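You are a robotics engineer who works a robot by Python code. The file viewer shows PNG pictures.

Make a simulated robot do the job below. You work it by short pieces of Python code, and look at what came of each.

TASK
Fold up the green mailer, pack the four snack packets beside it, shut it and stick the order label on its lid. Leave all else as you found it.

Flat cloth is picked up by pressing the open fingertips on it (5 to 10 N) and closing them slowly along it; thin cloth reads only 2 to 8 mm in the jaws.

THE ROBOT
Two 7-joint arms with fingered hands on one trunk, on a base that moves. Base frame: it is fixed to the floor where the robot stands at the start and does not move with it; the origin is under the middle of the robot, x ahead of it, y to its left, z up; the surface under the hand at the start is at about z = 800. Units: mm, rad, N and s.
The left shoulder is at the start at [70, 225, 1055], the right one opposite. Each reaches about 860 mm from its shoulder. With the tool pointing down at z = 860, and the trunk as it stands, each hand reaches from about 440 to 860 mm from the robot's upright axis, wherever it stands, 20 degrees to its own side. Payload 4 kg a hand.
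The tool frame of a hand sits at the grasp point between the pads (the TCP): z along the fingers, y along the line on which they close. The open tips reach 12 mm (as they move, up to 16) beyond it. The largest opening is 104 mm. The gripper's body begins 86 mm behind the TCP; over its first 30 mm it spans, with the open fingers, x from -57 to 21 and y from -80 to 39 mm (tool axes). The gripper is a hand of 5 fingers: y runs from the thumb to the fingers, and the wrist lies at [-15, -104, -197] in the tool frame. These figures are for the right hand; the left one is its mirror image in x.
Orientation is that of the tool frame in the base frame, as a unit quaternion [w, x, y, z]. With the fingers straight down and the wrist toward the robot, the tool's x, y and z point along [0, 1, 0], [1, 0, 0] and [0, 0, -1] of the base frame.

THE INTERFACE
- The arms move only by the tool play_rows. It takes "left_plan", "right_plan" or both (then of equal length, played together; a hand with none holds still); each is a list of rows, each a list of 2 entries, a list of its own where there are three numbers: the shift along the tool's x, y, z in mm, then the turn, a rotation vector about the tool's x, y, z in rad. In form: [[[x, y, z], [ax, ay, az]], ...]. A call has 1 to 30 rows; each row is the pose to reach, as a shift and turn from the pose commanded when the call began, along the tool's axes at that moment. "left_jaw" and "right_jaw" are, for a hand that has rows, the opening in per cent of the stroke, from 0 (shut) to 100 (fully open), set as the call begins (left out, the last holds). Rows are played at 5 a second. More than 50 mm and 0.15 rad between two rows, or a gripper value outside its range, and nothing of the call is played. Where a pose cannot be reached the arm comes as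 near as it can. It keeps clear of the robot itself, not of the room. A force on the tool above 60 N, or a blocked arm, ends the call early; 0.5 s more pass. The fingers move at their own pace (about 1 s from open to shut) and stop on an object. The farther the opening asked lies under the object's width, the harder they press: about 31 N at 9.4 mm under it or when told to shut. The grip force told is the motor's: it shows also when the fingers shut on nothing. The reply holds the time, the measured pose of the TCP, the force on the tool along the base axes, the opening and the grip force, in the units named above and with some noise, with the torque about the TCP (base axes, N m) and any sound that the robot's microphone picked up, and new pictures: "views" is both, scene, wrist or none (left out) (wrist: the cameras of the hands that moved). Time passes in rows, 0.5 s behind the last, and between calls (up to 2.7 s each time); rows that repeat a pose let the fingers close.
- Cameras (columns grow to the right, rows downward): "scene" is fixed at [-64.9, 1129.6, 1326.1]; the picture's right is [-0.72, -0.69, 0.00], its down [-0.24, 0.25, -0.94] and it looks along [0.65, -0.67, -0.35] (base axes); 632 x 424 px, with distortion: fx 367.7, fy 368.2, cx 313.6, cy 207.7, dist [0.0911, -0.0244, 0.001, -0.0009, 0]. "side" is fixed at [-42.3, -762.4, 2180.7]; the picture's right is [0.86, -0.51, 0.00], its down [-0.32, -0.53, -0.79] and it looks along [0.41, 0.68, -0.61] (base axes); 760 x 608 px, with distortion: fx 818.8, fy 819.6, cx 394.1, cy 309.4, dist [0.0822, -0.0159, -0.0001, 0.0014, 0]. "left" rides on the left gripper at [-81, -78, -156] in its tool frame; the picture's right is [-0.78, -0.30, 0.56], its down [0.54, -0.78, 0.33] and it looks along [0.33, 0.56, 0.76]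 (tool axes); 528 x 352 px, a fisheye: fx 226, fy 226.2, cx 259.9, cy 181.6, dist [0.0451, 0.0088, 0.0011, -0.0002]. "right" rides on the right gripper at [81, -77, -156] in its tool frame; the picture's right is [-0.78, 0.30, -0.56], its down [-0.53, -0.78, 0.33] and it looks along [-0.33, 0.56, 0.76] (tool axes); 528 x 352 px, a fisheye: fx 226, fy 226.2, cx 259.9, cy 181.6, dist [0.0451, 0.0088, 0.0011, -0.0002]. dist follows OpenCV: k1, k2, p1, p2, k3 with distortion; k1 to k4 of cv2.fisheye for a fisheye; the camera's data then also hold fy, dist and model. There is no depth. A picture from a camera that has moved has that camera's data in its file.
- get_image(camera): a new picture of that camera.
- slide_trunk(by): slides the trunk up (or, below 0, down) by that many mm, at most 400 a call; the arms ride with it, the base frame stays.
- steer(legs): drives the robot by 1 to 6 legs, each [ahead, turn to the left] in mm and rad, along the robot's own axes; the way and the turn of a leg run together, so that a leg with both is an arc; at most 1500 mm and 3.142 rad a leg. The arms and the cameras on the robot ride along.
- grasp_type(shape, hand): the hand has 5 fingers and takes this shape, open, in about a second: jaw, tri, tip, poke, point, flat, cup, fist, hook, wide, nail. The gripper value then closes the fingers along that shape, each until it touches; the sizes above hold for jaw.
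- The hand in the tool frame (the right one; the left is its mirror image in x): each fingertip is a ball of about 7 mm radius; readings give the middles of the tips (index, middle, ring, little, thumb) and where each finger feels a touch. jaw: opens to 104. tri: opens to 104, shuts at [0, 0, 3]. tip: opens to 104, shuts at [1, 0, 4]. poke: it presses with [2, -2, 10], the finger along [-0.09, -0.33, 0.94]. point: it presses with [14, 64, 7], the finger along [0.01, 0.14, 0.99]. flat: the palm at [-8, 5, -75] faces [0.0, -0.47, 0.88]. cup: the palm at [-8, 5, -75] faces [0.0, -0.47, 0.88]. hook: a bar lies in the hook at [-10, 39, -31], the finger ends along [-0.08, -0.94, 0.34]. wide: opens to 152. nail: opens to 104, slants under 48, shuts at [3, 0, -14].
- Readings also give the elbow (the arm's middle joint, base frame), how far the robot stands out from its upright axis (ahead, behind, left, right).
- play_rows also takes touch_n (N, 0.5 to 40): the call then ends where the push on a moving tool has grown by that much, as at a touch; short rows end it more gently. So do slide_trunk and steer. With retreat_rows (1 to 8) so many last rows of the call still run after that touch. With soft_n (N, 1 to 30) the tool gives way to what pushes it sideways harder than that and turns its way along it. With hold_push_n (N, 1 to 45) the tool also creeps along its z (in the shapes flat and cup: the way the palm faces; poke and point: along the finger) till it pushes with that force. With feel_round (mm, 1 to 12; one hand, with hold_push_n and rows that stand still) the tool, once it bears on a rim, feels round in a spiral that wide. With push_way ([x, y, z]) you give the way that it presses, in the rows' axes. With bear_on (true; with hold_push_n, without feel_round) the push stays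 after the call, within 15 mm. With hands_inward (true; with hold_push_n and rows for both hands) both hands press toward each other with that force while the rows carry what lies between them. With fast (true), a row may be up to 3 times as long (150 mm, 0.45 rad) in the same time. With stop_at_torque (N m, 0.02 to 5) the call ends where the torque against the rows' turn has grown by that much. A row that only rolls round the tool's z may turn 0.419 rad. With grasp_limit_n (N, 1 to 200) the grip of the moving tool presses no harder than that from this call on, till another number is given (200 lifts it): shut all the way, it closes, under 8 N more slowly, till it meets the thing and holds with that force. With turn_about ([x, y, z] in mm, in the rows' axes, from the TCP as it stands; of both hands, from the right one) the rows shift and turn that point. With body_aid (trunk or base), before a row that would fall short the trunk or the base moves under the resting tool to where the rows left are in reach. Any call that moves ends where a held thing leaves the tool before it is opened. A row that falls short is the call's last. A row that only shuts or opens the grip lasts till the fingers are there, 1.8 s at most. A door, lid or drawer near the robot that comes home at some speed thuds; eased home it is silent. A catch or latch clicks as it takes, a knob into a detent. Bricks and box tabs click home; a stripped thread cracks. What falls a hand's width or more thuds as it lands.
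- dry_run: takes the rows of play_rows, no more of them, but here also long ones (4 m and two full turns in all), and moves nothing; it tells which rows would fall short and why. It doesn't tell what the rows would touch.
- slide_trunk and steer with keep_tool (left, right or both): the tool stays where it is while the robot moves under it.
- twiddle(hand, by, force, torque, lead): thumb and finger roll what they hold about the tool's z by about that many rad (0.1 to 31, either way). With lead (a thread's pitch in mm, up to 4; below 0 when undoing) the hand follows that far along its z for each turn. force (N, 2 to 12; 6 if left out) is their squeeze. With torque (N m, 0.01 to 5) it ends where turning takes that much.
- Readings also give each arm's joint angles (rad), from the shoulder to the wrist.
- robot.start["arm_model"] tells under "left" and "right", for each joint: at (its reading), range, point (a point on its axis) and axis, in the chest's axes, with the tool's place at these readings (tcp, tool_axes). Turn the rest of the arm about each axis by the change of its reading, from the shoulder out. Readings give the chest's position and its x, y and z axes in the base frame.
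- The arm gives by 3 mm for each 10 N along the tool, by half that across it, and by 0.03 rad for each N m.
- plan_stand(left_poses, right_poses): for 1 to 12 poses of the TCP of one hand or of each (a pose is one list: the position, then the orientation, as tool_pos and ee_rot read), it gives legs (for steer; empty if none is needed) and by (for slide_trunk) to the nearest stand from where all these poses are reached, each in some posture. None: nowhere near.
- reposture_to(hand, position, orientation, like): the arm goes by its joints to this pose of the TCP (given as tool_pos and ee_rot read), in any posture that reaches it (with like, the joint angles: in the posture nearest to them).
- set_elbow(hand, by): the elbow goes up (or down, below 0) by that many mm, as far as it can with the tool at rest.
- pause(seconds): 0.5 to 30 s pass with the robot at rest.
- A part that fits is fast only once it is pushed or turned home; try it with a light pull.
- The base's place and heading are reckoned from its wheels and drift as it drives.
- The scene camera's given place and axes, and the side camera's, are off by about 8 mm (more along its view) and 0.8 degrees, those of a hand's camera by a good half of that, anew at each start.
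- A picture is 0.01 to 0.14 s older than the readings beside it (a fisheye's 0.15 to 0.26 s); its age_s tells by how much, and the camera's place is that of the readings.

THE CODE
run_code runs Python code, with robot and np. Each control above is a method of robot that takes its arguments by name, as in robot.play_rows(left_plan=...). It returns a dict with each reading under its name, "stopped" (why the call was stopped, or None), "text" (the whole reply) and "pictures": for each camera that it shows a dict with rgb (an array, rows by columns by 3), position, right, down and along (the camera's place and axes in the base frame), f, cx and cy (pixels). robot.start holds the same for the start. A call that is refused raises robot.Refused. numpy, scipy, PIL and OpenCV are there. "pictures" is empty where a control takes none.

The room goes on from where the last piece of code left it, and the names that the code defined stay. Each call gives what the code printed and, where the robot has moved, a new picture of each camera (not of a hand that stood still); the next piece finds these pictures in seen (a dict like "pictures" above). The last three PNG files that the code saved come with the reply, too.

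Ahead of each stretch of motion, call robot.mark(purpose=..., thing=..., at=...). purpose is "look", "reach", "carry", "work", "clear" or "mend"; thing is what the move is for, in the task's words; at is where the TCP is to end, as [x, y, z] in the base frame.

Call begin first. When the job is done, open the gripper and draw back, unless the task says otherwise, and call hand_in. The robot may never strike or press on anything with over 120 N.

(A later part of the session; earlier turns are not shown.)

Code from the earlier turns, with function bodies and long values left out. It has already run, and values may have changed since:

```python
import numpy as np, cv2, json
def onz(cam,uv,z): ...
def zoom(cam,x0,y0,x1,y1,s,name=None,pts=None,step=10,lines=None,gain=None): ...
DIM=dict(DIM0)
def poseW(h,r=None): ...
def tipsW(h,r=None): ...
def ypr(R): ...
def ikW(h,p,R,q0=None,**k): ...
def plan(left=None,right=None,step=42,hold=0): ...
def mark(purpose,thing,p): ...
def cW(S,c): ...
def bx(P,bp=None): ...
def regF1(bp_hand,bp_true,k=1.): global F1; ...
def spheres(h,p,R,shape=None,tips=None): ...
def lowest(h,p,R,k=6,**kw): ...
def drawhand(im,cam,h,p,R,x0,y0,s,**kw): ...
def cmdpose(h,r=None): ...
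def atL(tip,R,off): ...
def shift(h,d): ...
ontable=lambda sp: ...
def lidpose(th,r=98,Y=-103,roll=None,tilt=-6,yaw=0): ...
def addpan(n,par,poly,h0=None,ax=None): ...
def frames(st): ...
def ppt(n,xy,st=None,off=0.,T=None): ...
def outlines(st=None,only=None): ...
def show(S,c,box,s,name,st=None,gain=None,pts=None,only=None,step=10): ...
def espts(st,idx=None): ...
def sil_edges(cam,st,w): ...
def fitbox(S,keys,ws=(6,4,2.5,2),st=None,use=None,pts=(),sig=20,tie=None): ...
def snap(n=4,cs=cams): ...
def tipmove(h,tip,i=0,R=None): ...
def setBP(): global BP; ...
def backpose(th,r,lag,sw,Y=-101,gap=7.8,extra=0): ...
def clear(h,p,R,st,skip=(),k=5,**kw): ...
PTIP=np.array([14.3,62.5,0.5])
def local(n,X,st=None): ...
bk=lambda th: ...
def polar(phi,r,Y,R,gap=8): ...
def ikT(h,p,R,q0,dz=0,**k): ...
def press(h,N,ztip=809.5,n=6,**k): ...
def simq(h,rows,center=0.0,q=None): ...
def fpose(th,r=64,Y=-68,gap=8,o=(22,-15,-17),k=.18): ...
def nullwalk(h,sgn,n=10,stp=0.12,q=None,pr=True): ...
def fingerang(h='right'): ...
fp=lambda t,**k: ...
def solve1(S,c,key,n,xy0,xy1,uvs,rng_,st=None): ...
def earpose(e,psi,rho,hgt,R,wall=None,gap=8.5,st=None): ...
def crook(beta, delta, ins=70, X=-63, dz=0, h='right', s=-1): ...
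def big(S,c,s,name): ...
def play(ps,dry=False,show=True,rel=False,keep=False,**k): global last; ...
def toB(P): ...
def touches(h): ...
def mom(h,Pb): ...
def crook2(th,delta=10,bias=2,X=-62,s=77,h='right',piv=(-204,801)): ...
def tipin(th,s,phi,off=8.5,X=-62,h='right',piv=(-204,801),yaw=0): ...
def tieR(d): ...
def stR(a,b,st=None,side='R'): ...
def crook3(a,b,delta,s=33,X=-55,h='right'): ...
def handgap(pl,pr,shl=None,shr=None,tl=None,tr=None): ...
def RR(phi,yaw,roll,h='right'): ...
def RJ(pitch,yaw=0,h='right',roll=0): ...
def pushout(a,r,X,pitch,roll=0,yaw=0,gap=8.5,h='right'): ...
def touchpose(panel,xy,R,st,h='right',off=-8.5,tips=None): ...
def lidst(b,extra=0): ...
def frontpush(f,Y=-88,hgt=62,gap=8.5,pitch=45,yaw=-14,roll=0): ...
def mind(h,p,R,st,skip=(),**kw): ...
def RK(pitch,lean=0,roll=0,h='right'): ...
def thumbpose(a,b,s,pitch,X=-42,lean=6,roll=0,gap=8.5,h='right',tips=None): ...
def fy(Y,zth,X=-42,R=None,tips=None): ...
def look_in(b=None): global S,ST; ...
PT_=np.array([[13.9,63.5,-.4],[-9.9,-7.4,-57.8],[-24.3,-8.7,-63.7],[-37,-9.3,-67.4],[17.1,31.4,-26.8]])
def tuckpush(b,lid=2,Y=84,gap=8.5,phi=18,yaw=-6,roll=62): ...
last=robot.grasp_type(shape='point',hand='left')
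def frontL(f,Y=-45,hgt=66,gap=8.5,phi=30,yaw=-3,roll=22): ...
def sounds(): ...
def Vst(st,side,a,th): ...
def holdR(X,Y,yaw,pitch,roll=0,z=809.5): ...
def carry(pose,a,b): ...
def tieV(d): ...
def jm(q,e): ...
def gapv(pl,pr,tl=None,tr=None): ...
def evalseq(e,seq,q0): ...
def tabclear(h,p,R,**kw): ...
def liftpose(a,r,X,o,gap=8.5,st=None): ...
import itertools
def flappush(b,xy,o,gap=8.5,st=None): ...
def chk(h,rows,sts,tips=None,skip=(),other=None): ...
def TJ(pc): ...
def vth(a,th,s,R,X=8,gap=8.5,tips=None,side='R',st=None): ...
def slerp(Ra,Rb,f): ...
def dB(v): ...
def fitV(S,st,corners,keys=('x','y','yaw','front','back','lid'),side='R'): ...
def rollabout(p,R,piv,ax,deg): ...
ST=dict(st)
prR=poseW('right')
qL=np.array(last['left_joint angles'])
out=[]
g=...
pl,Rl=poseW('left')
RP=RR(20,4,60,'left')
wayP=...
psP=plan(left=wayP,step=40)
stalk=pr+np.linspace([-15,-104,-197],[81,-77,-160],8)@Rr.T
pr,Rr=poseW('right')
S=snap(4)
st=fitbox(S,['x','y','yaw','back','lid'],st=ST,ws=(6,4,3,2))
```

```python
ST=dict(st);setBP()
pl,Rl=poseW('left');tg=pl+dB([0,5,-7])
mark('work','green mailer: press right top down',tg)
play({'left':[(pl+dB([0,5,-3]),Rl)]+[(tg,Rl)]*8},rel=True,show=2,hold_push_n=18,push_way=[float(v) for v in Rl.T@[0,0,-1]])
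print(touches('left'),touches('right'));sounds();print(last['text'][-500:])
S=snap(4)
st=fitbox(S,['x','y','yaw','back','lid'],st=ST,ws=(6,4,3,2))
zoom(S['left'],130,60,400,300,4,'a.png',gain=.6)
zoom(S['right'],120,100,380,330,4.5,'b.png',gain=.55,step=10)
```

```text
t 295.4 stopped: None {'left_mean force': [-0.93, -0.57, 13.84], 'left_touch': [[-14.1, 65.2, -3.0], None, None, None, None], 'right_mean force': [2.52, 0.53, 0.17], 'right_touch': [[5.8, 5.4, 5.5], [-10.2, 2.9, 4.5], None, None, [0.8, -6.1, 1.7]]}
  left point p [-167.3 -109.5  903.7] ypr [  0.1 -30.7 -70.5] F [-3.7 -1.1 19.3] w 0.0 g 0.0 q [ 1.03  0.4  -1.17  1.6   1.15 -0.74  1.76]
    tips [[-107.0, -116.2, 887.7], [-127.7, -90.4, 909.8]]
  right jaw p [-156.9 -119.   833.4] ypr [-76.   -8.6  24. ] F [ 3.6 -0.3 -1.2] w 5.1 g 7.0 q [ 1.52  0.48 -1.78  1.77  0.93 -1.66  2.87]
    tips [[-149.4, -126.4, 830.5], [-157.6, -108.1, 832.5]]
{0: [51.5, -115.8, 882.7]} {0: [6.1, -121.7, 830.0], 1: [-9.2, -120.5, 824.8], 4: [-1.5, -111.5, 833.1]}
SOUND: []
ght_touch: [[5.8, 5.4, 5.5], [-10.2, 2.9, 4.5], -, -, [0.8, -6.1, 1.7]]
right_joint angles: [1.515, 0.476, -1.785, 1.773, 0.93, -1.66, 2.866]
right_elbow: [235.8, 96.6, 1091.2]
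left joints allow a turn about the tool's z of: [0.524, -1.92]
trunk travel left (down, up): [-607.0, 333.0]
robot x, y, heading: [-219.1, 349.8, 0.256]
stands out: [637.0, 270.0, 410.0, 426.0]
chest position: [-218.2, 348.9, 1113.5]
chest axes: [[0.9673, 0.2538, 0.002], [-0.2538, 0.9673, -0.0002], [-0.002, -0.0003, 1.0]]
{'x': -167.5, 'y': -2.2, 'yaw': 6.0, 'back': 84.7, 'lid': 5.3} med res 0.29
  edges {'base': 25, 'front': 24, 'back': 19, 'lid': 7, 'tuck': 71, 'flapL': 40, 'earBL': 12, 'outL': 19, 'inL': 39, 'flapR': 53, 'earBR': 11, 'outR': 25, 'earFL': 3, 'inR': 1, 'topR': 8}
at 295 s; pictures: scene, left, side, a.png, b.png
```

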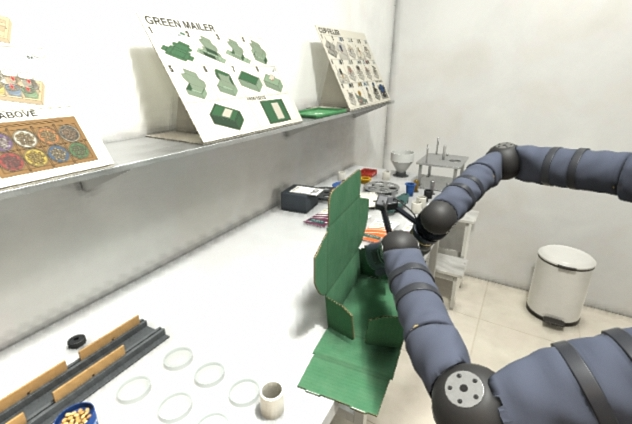

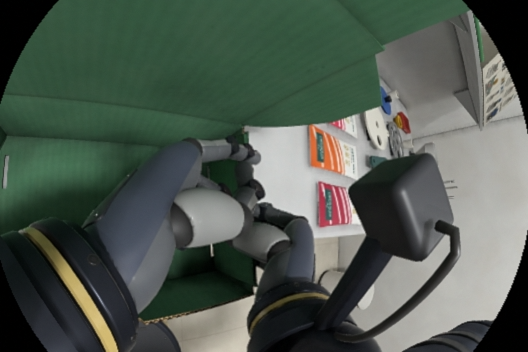

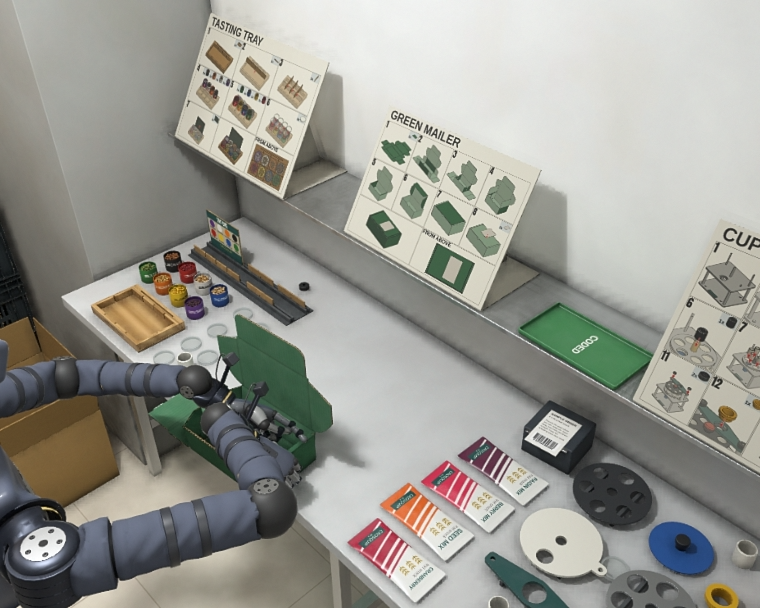

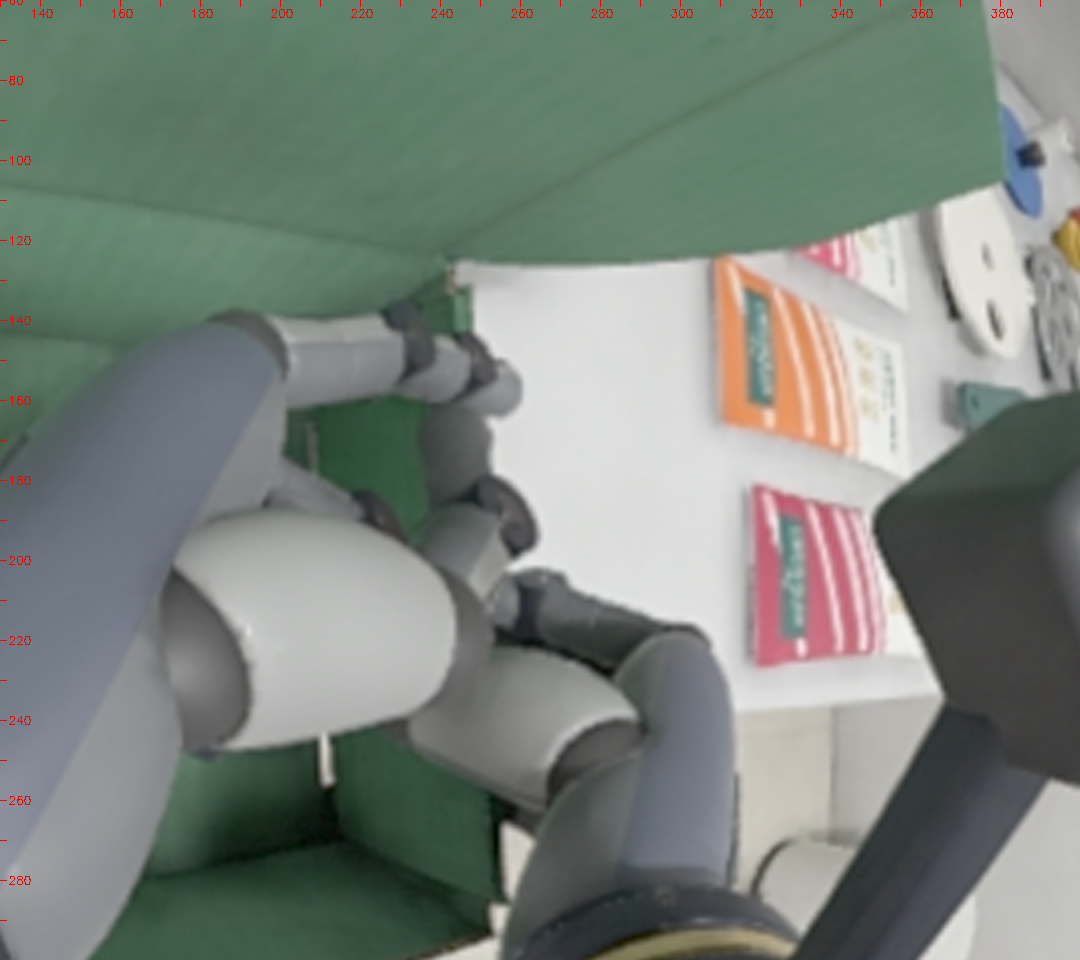

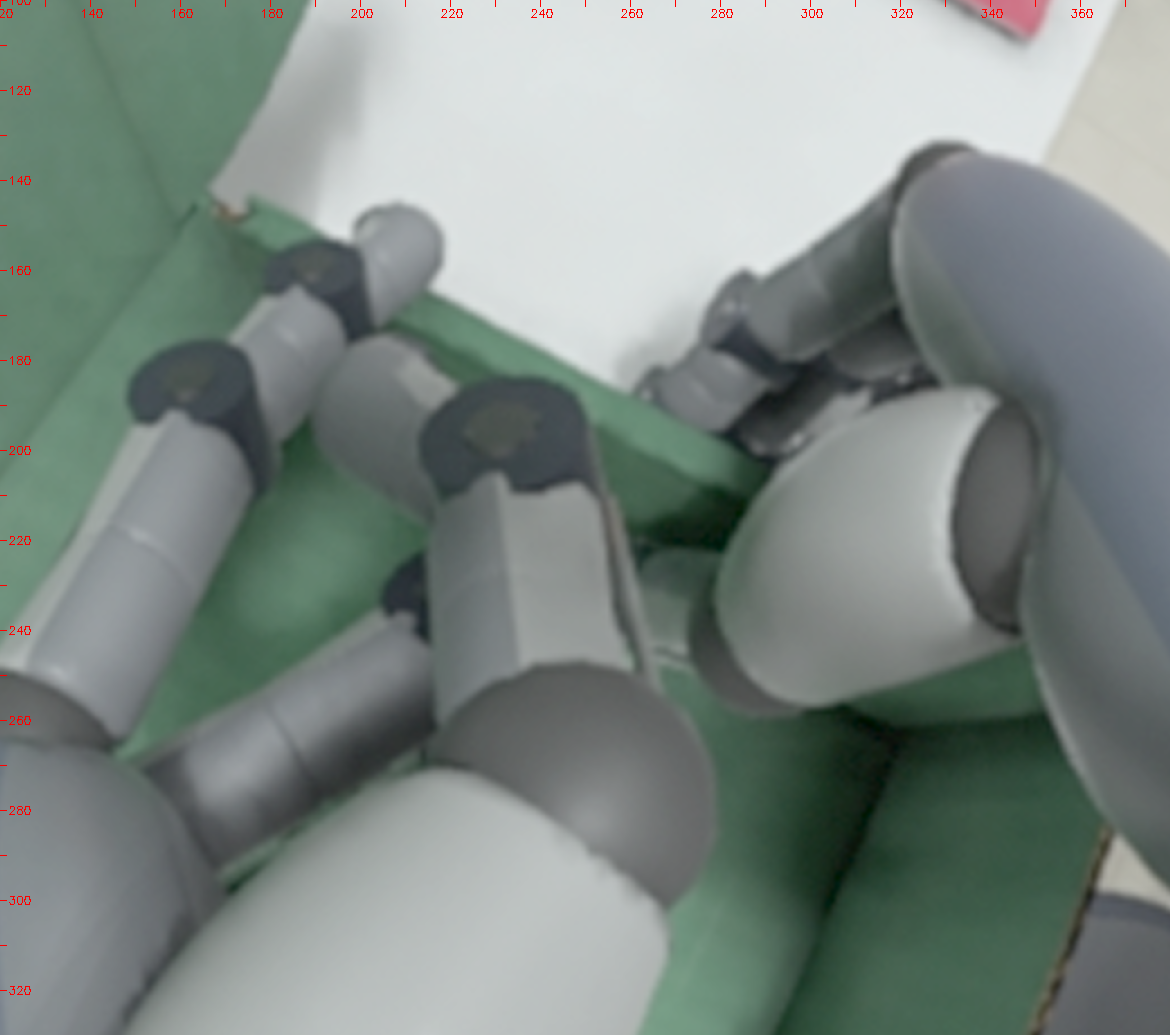

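```python
print(last['text']);print([k for k in robot.start]);
S=snap(8)
zoom(S['left'],195,225,265,300,14,'a.png',gain=.5,step=5)
zoom(S['right'],155,130,225,200,14,'b.png',gain=.6,step=5)
zoom(S['side'],280,420,330,500,12,'c.png',gain=.5,step=5)
```

```text
clock: 295.4
left_tool_pos: [360.4, 380.0, 903.7]
left_ee_rot: [0.304, 0.367, 0.713, -0.514]
left_contact_force: [-3.3, -1.9, 19.3]
left_mean force: [-0.93, -0.57, 13.84]
left_moment: [0.25, -1.2, -0.1]
left_width: 0.0
left_gripper_force: 0.0
left_shape: point
left_fingertips: [[-18.2, 60.0, 0.7], [10.2, -7.0, -57.2], [25.0, -10.2, -62.4], [37.2, -10.0, -66.0], [-17.6, 30.9, -26.5]]
left_touch: [[-14.1, 65.2, -3.0], -, -, -, -]
left_joint angles: [1.028, 0.396, -1.166, 1.6, 1.15, -0.738, 1.765]
left_elbow: [29.9, 760.3, 956.7]
right_tool_pos: [372.7, 373.2, 833.4]
right_ee_rot: [-0.121, 0.951, 0.217, 0.184]
right_contact_force: [3.6, 0.6, -1.2]
right_mean force: [2.52, 0.53, 0.17]
right_moment: [0.01, -0.03, 0.01]
right_width: 5.1
right_gripper_force: 7.0
right_shape: jaw
right_fingertips: [[4.4, 9.3, 3.6], [-10.3, 9.0, 3.1], [-27.9, 10.3, 0.7], [-43.0, 6.8, -12.2], [0.8, -10.5, 3.1]]
right_touch: [[5.8, 5.4, 5.5], [-10.2, 2.9, 4.5], -, -, [0.8, -6.1, 1.7]]
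right_joint angles: [1.515, 0.476, -1.785, 1.773, 0.93, -1.66, 2.866]
right_elbow: [235.8, 96.6, 1091.2]
left joints allow a turn about the tool's z of: [0.524, -1.92]
trunk travel left (down, up): [-607.0, 333.0]
robot x, y, heading: [-219.1, 349.8, 0.256]
stands out: [637.0, 270.0, 410.0, 426.0]
chest position: [-218.2, 348.9, 1113.5]
chest axes: [[0.9673, 0.2538, 0.002], [-0.2538, 0.9673, -0.0002], [-0.002, -0.0003, 1.0]]
['stopped', 'text', 'clock', 'left_tool_pos', 'left_ee_rot', 'left_contact_force', 'left_moment', 'left_width', 'left_gripper_force', 'left_shape', 'left_fingertips', 'left_joint angles', 'left_elbow', 'right_tool_pos', 'right_ee_rot', 'right_contact_force', 'right_moment', 'right_width', 'right_gripper_force', 'right_shape', 'right_fingertips', 'right_joint angles', 'right_elbow', 'trunk travel left (down, up)', 'robot x, y, heading', 'stands out', 'chest position', 'chest axes', 'pictures', 'arm_model']
at 295 s; pictures: a.png, b.png, c.png
```

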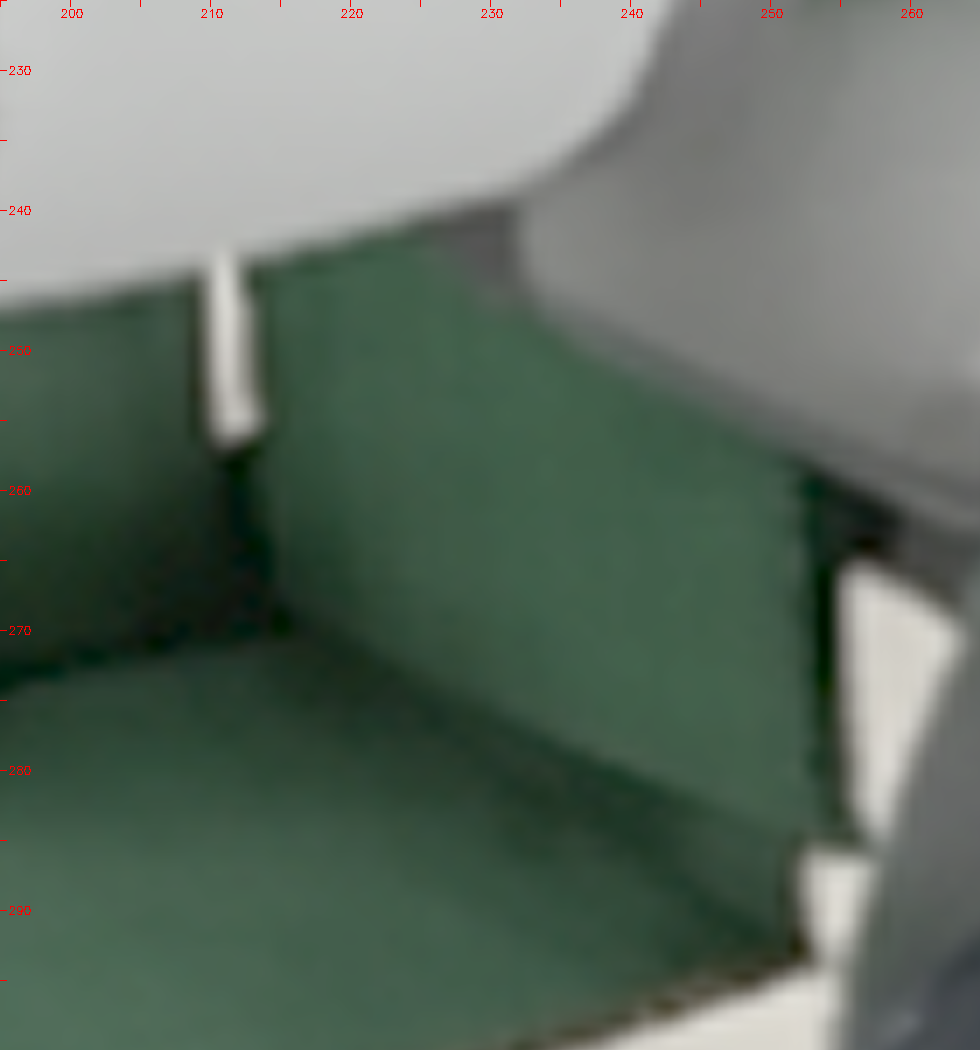

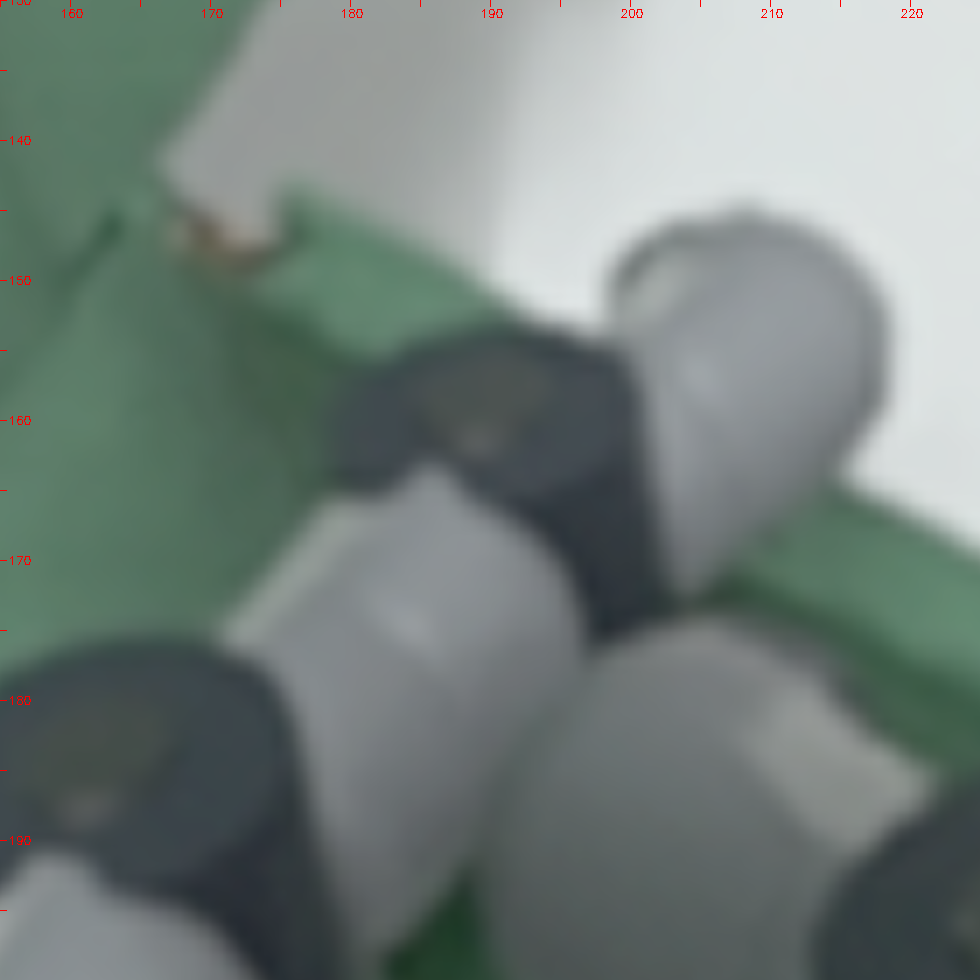

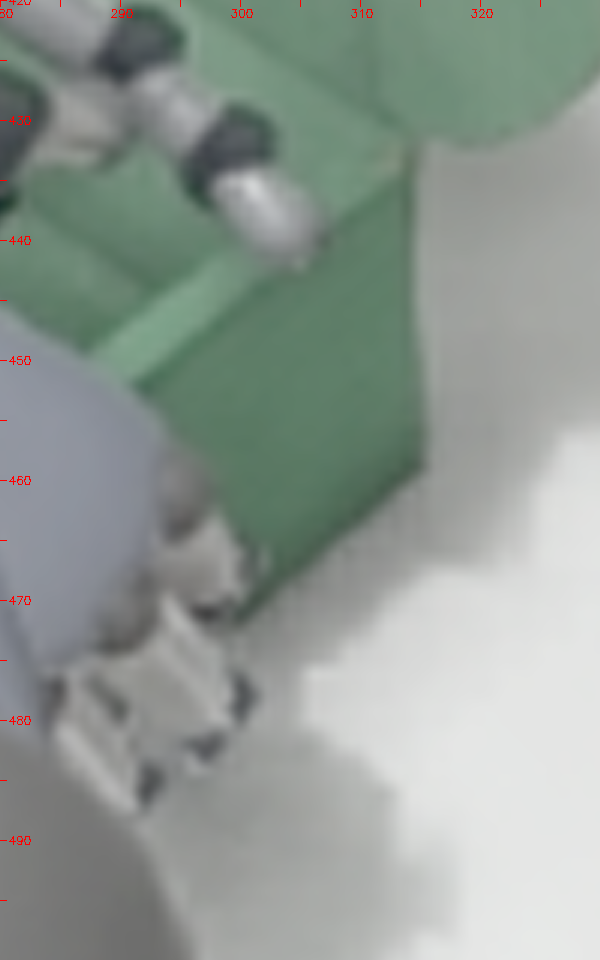

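```python
ST=dict(st);setBP()
cl=cW(S,'left');print(toB(cl['position']))
for n,uv,z in [('slot near',(209.7,250),802.5),('tab ray',(212.8,250),802.5),('slot end near',(210.5,257),802.5),('slot end far',(213.8,255.5),802.5),('wall bottom corner',(215,268.5),802.5),('wall bottom corner z805',(215,268.5),805.5),('top outer',(255,275),882),('top inner',(252.5,275),882),('strip end',(254,285.5),882),('front corner',(253.5,294),880),('front floor',(200,272),802.5),('top outer back',(248,135),882),('top inner back',(243.5,135),882)]:
    print(n,toB(onz(cl,np.array([uv],float),z)[0]).round(1))
zoom(S['left'],0,130,40,200,14,'a.png',gain=.6,step=5)
zoom(S['left'],195,120,270,200,12,'b.png',gain=.5,step=5)
print(DIM)
```

```text
[  -0.47   11.78 1057.91]
slot near [ -50.4 -111.   802.5]
tab ray [ -51.  -115.3  802.5]
slot end near [ -59.4 -111.5  802.5]
slot end far [ -58.2 -116.2  802.5]
wall bottom corner [ -75.1 -116.5  802.5]
wall bottom corner z805 [ -74.2 -115.   805.5]
top outer [ -66.9 -119.4  882. ]
top inner [ -66.2 -116.4  882. ]
strip end [ -77.4 -117.4  882. ]
front corner [ -87.1 -117.6  880. ]
front floor [-76.  -95.7 802.5]
top outer back [  72.8 -119.9  882. ]
top inner back [  71.9 -114.3  882. ]
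{'fx': np.float64(155.56924256696428), 'fy': np.float64(118.5), 'ey': np.float64(191.17423749743804), 'ex1': np.float64(153.20189094296666), 'ex2': np.float64(150.3942996170054), 'ey2': np.float64(164.9225908628471), 'ex3': np.float64(136.7424451568193), 'iy': np.float64(283.18978253299576), 'ix0': np.float64(74.42355787369796), 'ix1': np.float64(71.58926939062515), 'ly': np.float64(179.50097619018118), 'lx0': np.float64(225.00018125458197), 'lx1': np.float64(274.9173543633886), 'lx2': np.float64(298.6747766745404), 'tx': np.float64(378.2972903643322), 'ty': np.float64(105.73878343617164)}
at 295 s; pictures: a.png, b.png
```

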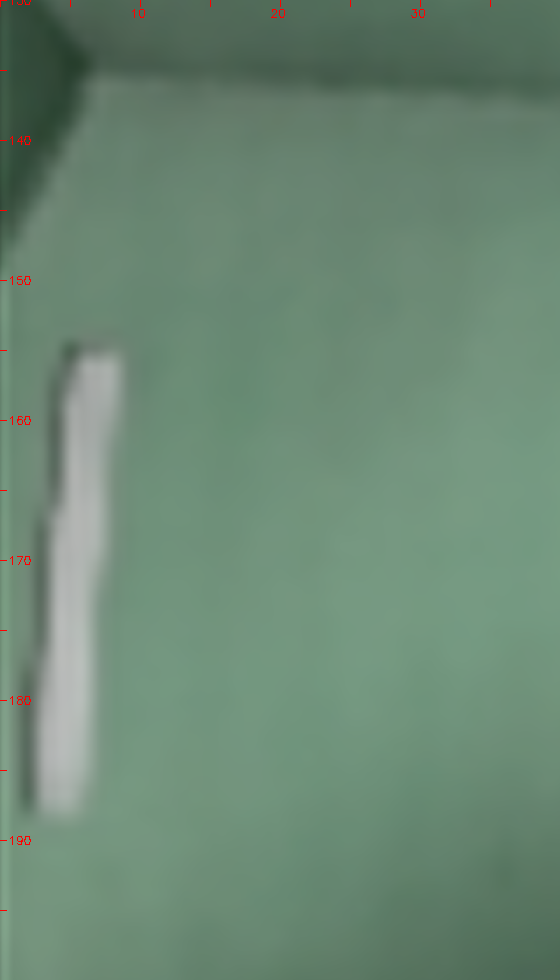

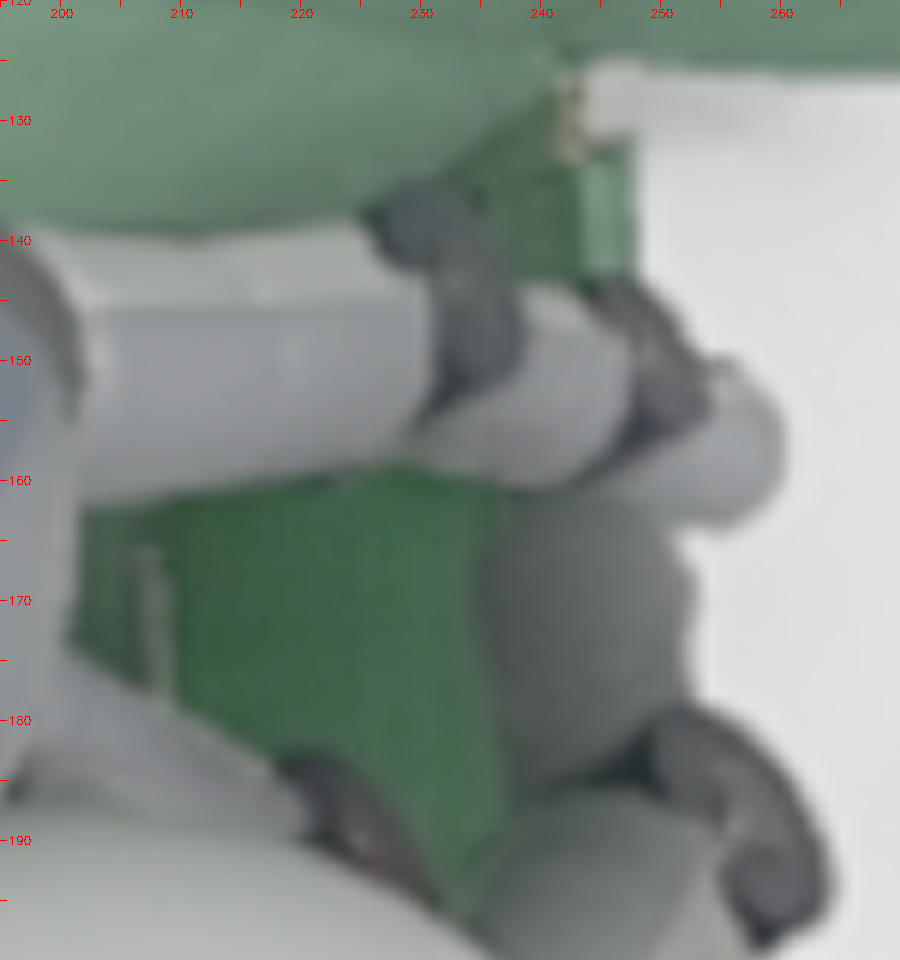

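```python
I=S['left']['rgb'].astype(float)
for y in (246,249,252,254,256,258,262,266): print(y,I[y,206:219,0].round(0),'G',I[y,206:219,1].round(0))
print('back')
for y in (164,168,172,176): print(y,I[y,203:214,0].round(0),'G',I[y,203:214,1].round(0))
print('left slot')
for y in (160,170,180): print(y,I[y,0:12,0].round(0))
for uv in [(3.4,170),(7.3,170),(2.4,170)]: print(toB(onz(cl,np.array([uv],float),802.5)[0]).round(1))
for uv in [(207,172),(209.6,172)]: print(toB(onz(cl,np.array([uv],float),802.5)[0]).round(1))
zoom(S['scene'],290,365,385,415,11,'a.png',gain=.8,step=5)
zoom(S['side'],140,385,215,440,14,'b.png',gain=.8,step=5)
```

```text
246 [ 22.  21.  16.  21.  92. 181.  97.  26.  13.  14.  16.  14.  14.] G [ 31.  31.  24.  26.  93. 180.  99.  33.  24.  29.  32.  31.  30.]
249 [ 14.  16.  15.  14.  78. 170. 117.  46.  12.  13.  14.  13.  13.] G [ 26.  28.  24.  18.  77. 167. 116.  50.  22.  26.  28.  29.  29.]
252 [ 12.  12.  12.  10.  62. 147. 112.  50.  13.  11.  12.  12.  14.] G [ 23.  23.  20.  14.  62. 144. 110.  51.  21.  22.  26.  28.  29.]
254 [ 10.  11.  10.   7.  46. 119. 135.  78.  22.  10.  12.  12.  13.] G [ 21.  20.  18.  12.  46. 117. 132.  79.  29.  21.  25.  26.  29.]
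256 [ 8.  8.  8.  5. 22. 62. 64. 34.  9.  8. 11. 11. 11.] G [17. 17. 16. 11. 25. 62. 64. 37. 17. 19. 24. 25. 26.]
258 [ 7.  6.  6.  6.  4.  1.  0.  2.  6.  8.  9. 10. 10.] G [15. 14. 13. 12.  8.  4.  2.  7. 14. 19. 21. 23. 24.]
262 [3. 3. 3. 2. 2. 1. 0. 1. 3. 7. 6. 7. 7.] G [ 9.  7.  7.  6.  5.  3.  2.  4.  9. 15. 16. 17. 19.]
266 [2. 2. 1. 1. 1. 1. 1. 1. 0. 3. 3. 4. 5.] G [ 5.  4.  4.  4.  3.  3.  3.  2.  3.  8.  9. 11. 13.]
back
164 [20. 21. 19. 17. 16. 14. 12. 11. 13. 13. 13.] G [33. 35. 33. 30. 28. 26. 26. 27. 29. 31. 32.]
168 [18. 19. 19. 18. 27. 28. 19. 12. 13. 14. 14.] G [31. 33. 31. 29. 36. 36. 31. 27. 30. 32. 32.]
172 [15. 17. 15. 15. 25. 31. 23. 12. 12. 13. 12.] G [28. 29. 27. 25. 33. 38. 34. 27. 30. 32. 32.]
176 [45. 33. 22. 15. 19. 31. 30. 14. 13. 13. 14.] G [51. 41. 31. 24. 28. 41. 43. 31. 32. 34. 34.]
left slot
160 [ 55.  58.  61.  61.  45. 113. 120. 119. 100.  70.  61.  60.]
170 [ 61.  64.  64.  49. 122. 136. 136. 113.  75.  65.  64.  64.]
180 [ 67.  66.  45. 106. 141. 148. 139.  87.  69.  68.  68.  69.]
[ 39.2 117.2 802.5]
[ 39.3 113.  802.5]
[ 39.1 118.3 802.5]
[  46.9 -112.1  802.5]
[  47.1 -115.8  802.5]
at 295 s; pictures: a.png, b.png
```

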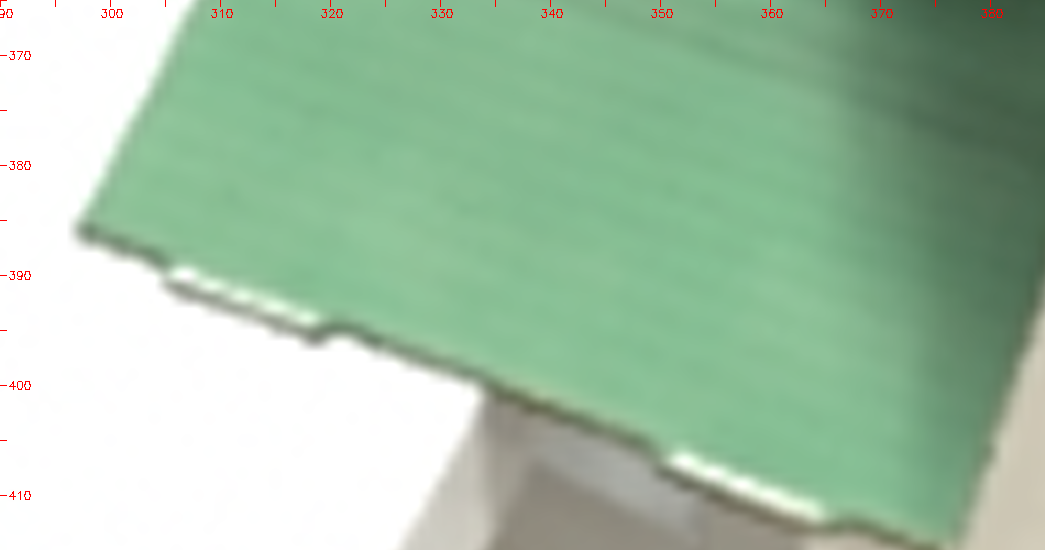

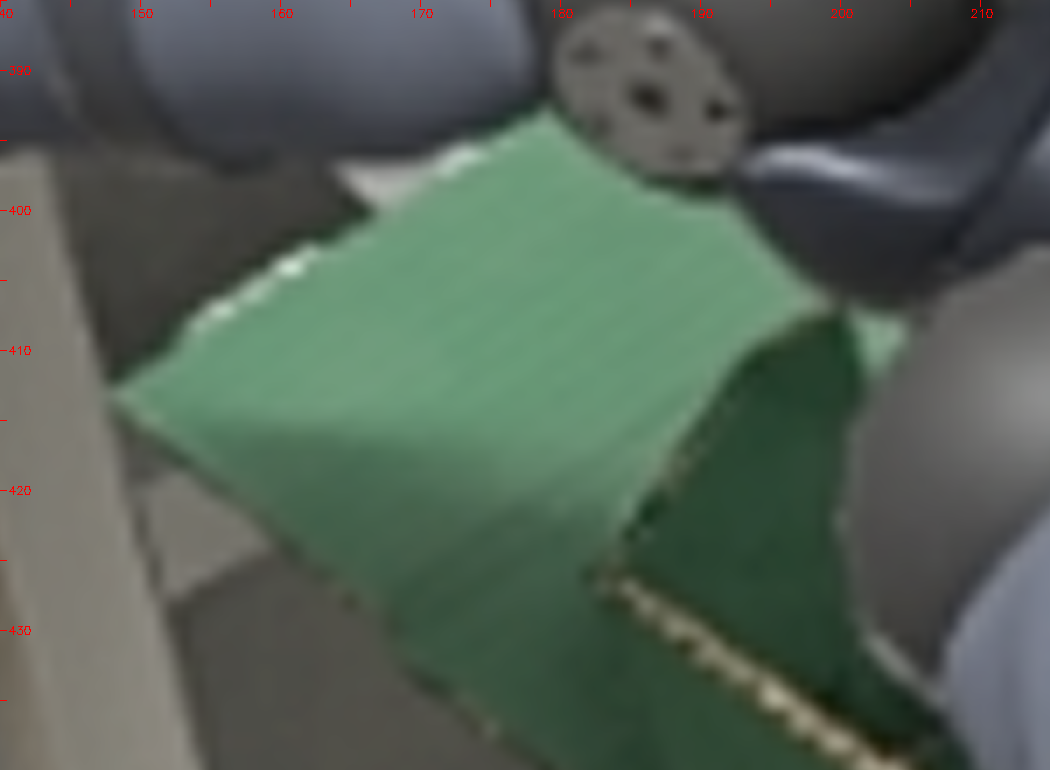

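```python
def heard(r):
    base={l.split(':')[0] for l in robot.start['text'].split('\n')}
    return [l for l in r['text'].split('\n') if l.split(':')[0] not in base and not any(w in l for w in ('touch','mean force','allow a turn','still pressing'))]
pl,Rl=poseW('left');Rl=RP
up=atL(bx([50,-113,892.5]),Rl,PTIP)[0];tg=up+[0,0,-8]
mark('work','green mailer: press right inner wall down',tg)
play({'left':[(pl*.35+up*.65+[0,0,1],Rl),(up,Rl)]},rel=True,show=False);print(heard(last))
pl,Rl=poseW('left');print(toB(tipsW('left'))[0])
play({'left':[(pl+[0,0,-6],Rl)]+[(pl+[0,0,-11],Rl)]*7},rel=True,show=2,hold_push_n=24,push_way=[float(v) for v in Rl.T@[0,0,-1]])
print(touches('left'),touches('right'),heard(last))
g=robot.get_image('left');print(g['text'][:200] if 'text' in g else g.keys())
S=snap(6)
zoom(S['left'],190,120,290,300,5.5,'a.png',gain=.6)
zoom(S['right'],150,120,330,280,6,'b.png',gain=.6,step=10)
```

```text
[]
[  48.86 -112.28  887.62]
t 298.2 stopped: None {'left_mean force': [-0.64, -3.48, 22.98], 'left_touch': [[-10.1, 64.7, -6.5], None, None, None, None], 'right_mean force': [2.18, 3.16, -0.09], 'right_touch': [[5.2, 3.0, 3.8], [-10.9, 2.3, 2.5], None, None, [-0.4, -7.6, 1.3]]}
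  left point p [-166.3 -105.7  907.4] ypr [  0.8 -33.1 -69.7] F [-2.9 -5.1 22.9] w 0.0 g 0.0 q [ 1.04  0.39 -1.16  1.59  1.19 -0.78  1.77]
    tips [[-107.4, -109.9, 884.5], [-126.7, -86.4, 912.0]]
  right jaw p [-158.4 -118.1  832.8] ypr [-75.7  -8.8  24.2] F [3.6 3.5 0.2] w 8.2 g 7.1 q [ 1.51  0.47 -1.78  1.77  0.93 -1.66  2.87]
    tips [[-151.3, -123.7, 830.2], [-159.5, -104.8, 832.1]]
{0: [51.0, -106.0, 881.9]} {0: [3.6, -118.1, 831.0], 1: [-11.7, -118.8, 825.8], 4: [-4.0, -108.6, 832.6]} []
Traceback (most recent call last):
  File "code184", line 11, in <module>
    g=robot.get_image('left');print(g['text'][:200] if 'text' in g else g.keys())
TypeError: Robot.__getattr__.<locals>.call() takes 0 positional arguments but 1 was given
at 298 s; pictures: scene, left, side
```

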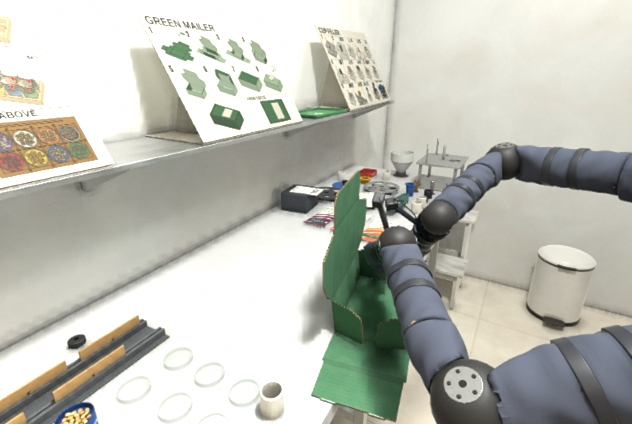

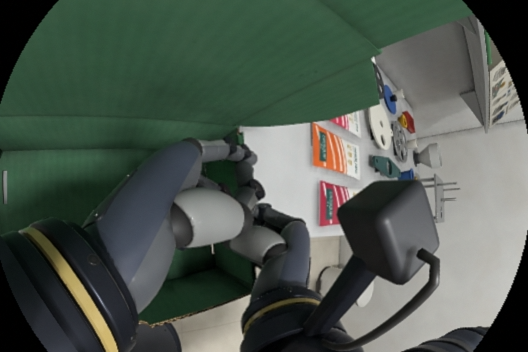

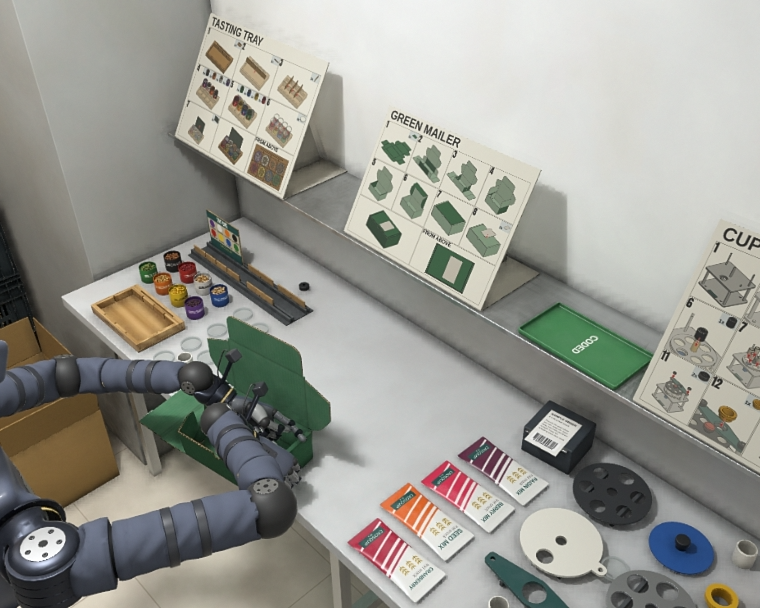

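```python
g=robot.get_image(camera='left');print({k:v for k,v in g.items() if k!='pictures'})
S=snap(6)
st=fitbox(S,['x','y','yaw','back','lid'],st={**ST,'yaw':9.5,'x':-175,'y':0},ws=(10,6,4,3,2))
ST=dict(st);setBP();print(touches('left'),touches('right'),toB(tipsW('left'))[0])
zoom(S['left'],190,120,290,300,5.5,'a.png',gain=.6)
zoom(S['right'],150,120,330,280,6,'b.png',gain=.6,step=10)
zoom(S['side'],275,410,335,480,12,'c.png',gain=.6,step=5)
```

```text
{'stopped': None, 'text': 'taken', 'taken': ''}
{'x': -177.0, 'y': -0.3, 'yaw': 10.1, 'back': 84.2, 'lid': 5.6} med res 0.27
  edges {'base': 24, 'front': 22, 'back': 18, 'lid': 7, 'tuck': 71, 'flapL': 39, 'outL': 16, 'inL': 43, 'flapR': 50, 'earBR': 11, 'outR': 19, 'earBL': 9, 'inR': 1, 'topR': 4}
{0: [52.2, -112.9, 881.9]} {0: [4.2, -121.6, 831.0], 1: [-11.1, -121.2, 825.8], 4: [-2.7, -111.6, 832.6]} [  49.32 -120.04  884.51]
at 298 s; pictures: a.png, b.png, c.png
```

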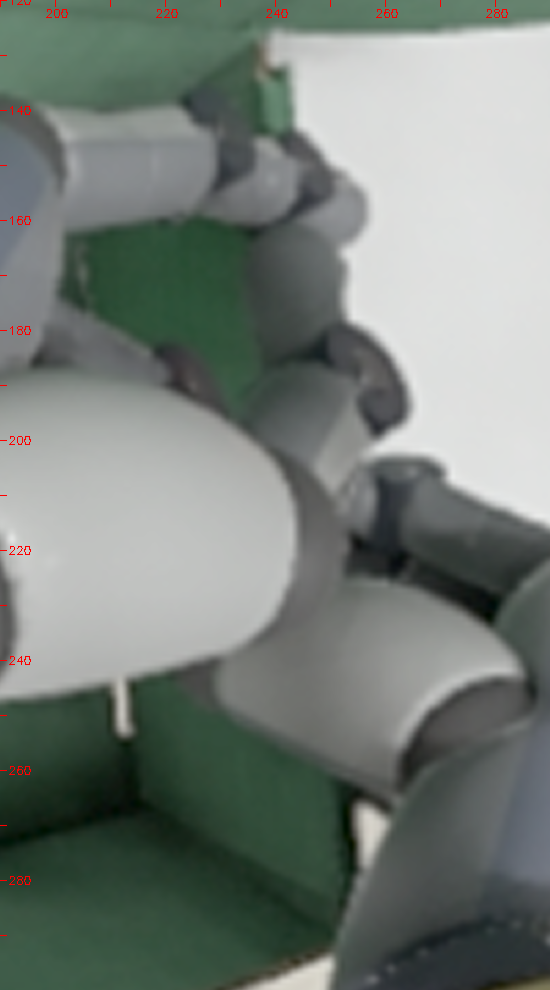

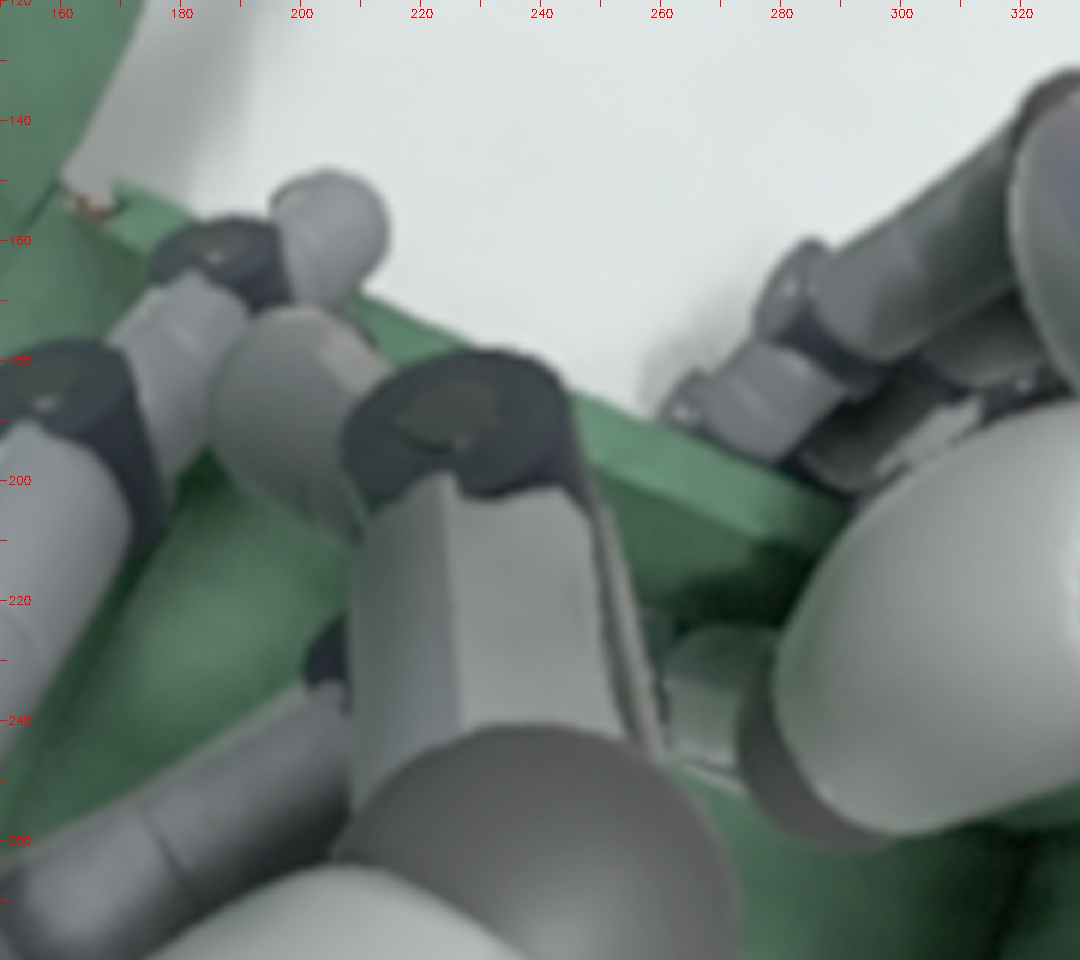

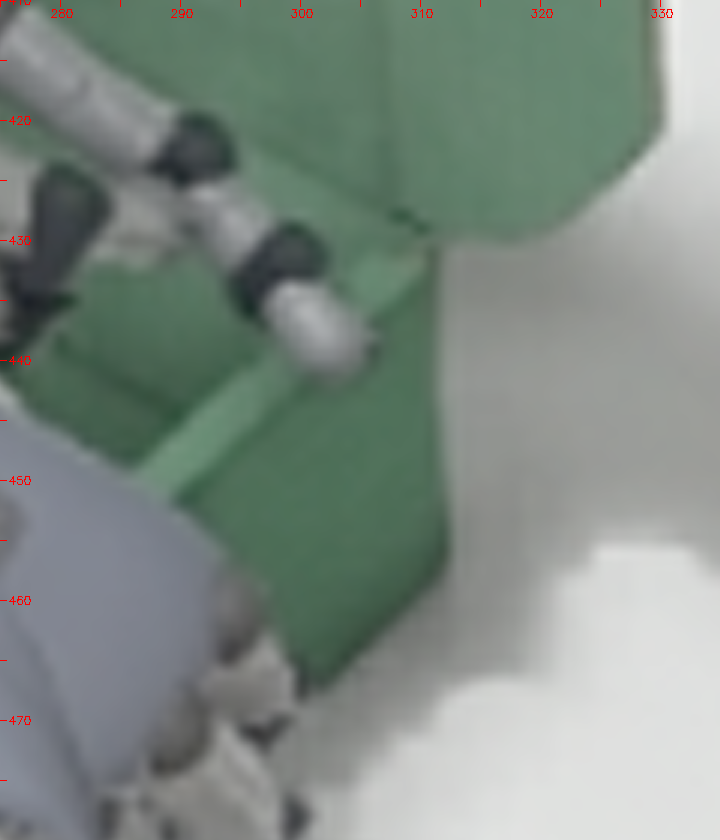

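```python
pr,Rr=poseW('right')
mark('work','green mailer: let the right tabs drop into their slots',pr)
play({'right':[(pr,Rr)]*3},rel=True,show=2,right_jaw=24,grasp_limit_n=200)
print(touches('left'),touches('right'),heard(last))
S=snap(8)
I=S['left']['rgb'].astype(float)
for y in (246,249,252): print(y,I[y,206:219,0].round(0))
zoom(S['left'],190,120,290,300,5.5,'a.png',gain=.6)
zoom(S['right'],200,150,350,290,7,'b.png',gain=.6,step=10)
```

```text
t 301.7 stopped: None {'left_mean force': [-0.35, -5.76, 23.46], 'left_touch': [[-9.1, 65.1, -3.8], None, None, None, None], 'right_mean force': [-0.19, 0.65, -0.01], 'right_touch': [None, None, None, None, [-0.8, -14.0, 1.1]]}
  left point p [-166.8 -107.8  907.9] ypr [  0.6 -32.9 -69.9] F [-0.5 -6.6 23.1] w 96.1 g 0.0 q [ 1.04  0.39 -1.16  1.59  1.19 -0.78  1.76]
    tips [[-106.2, -112.4, 884.5], [-127.2, -88.5, 912.6]]
  right jaw p [-155.4 -116.7  831.6] ypr [-75.8  -8.8  24.2] F [-0.6  2.1 -0.3] w 25.4 g 0.1 q [ 1.51  0.47 -1.78  1.76  0.93 -1.66  2.86]
    tips [[-144.1, -132.9, 827.6], [-159.3, -96.5, 831.7]]
{0: [50.5, -117.0, 880.8]} {4: [-0.4, -104.4, 832.4]} []
246 [30. 20. 16. 14. 15. 17. 18. 19. 19. 19. 19. 22. 26.]
249 [30. 18. 15. 15. 16. 16. 17. 18. 19. 18. 18. 19. 20.]
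252 [22. 17. 16. 15. 16. 16. 16. 17. 17. 17. 18. 19. 19.]
at 302 s; pictures: scene, right, left, side, a.png, b.png
```

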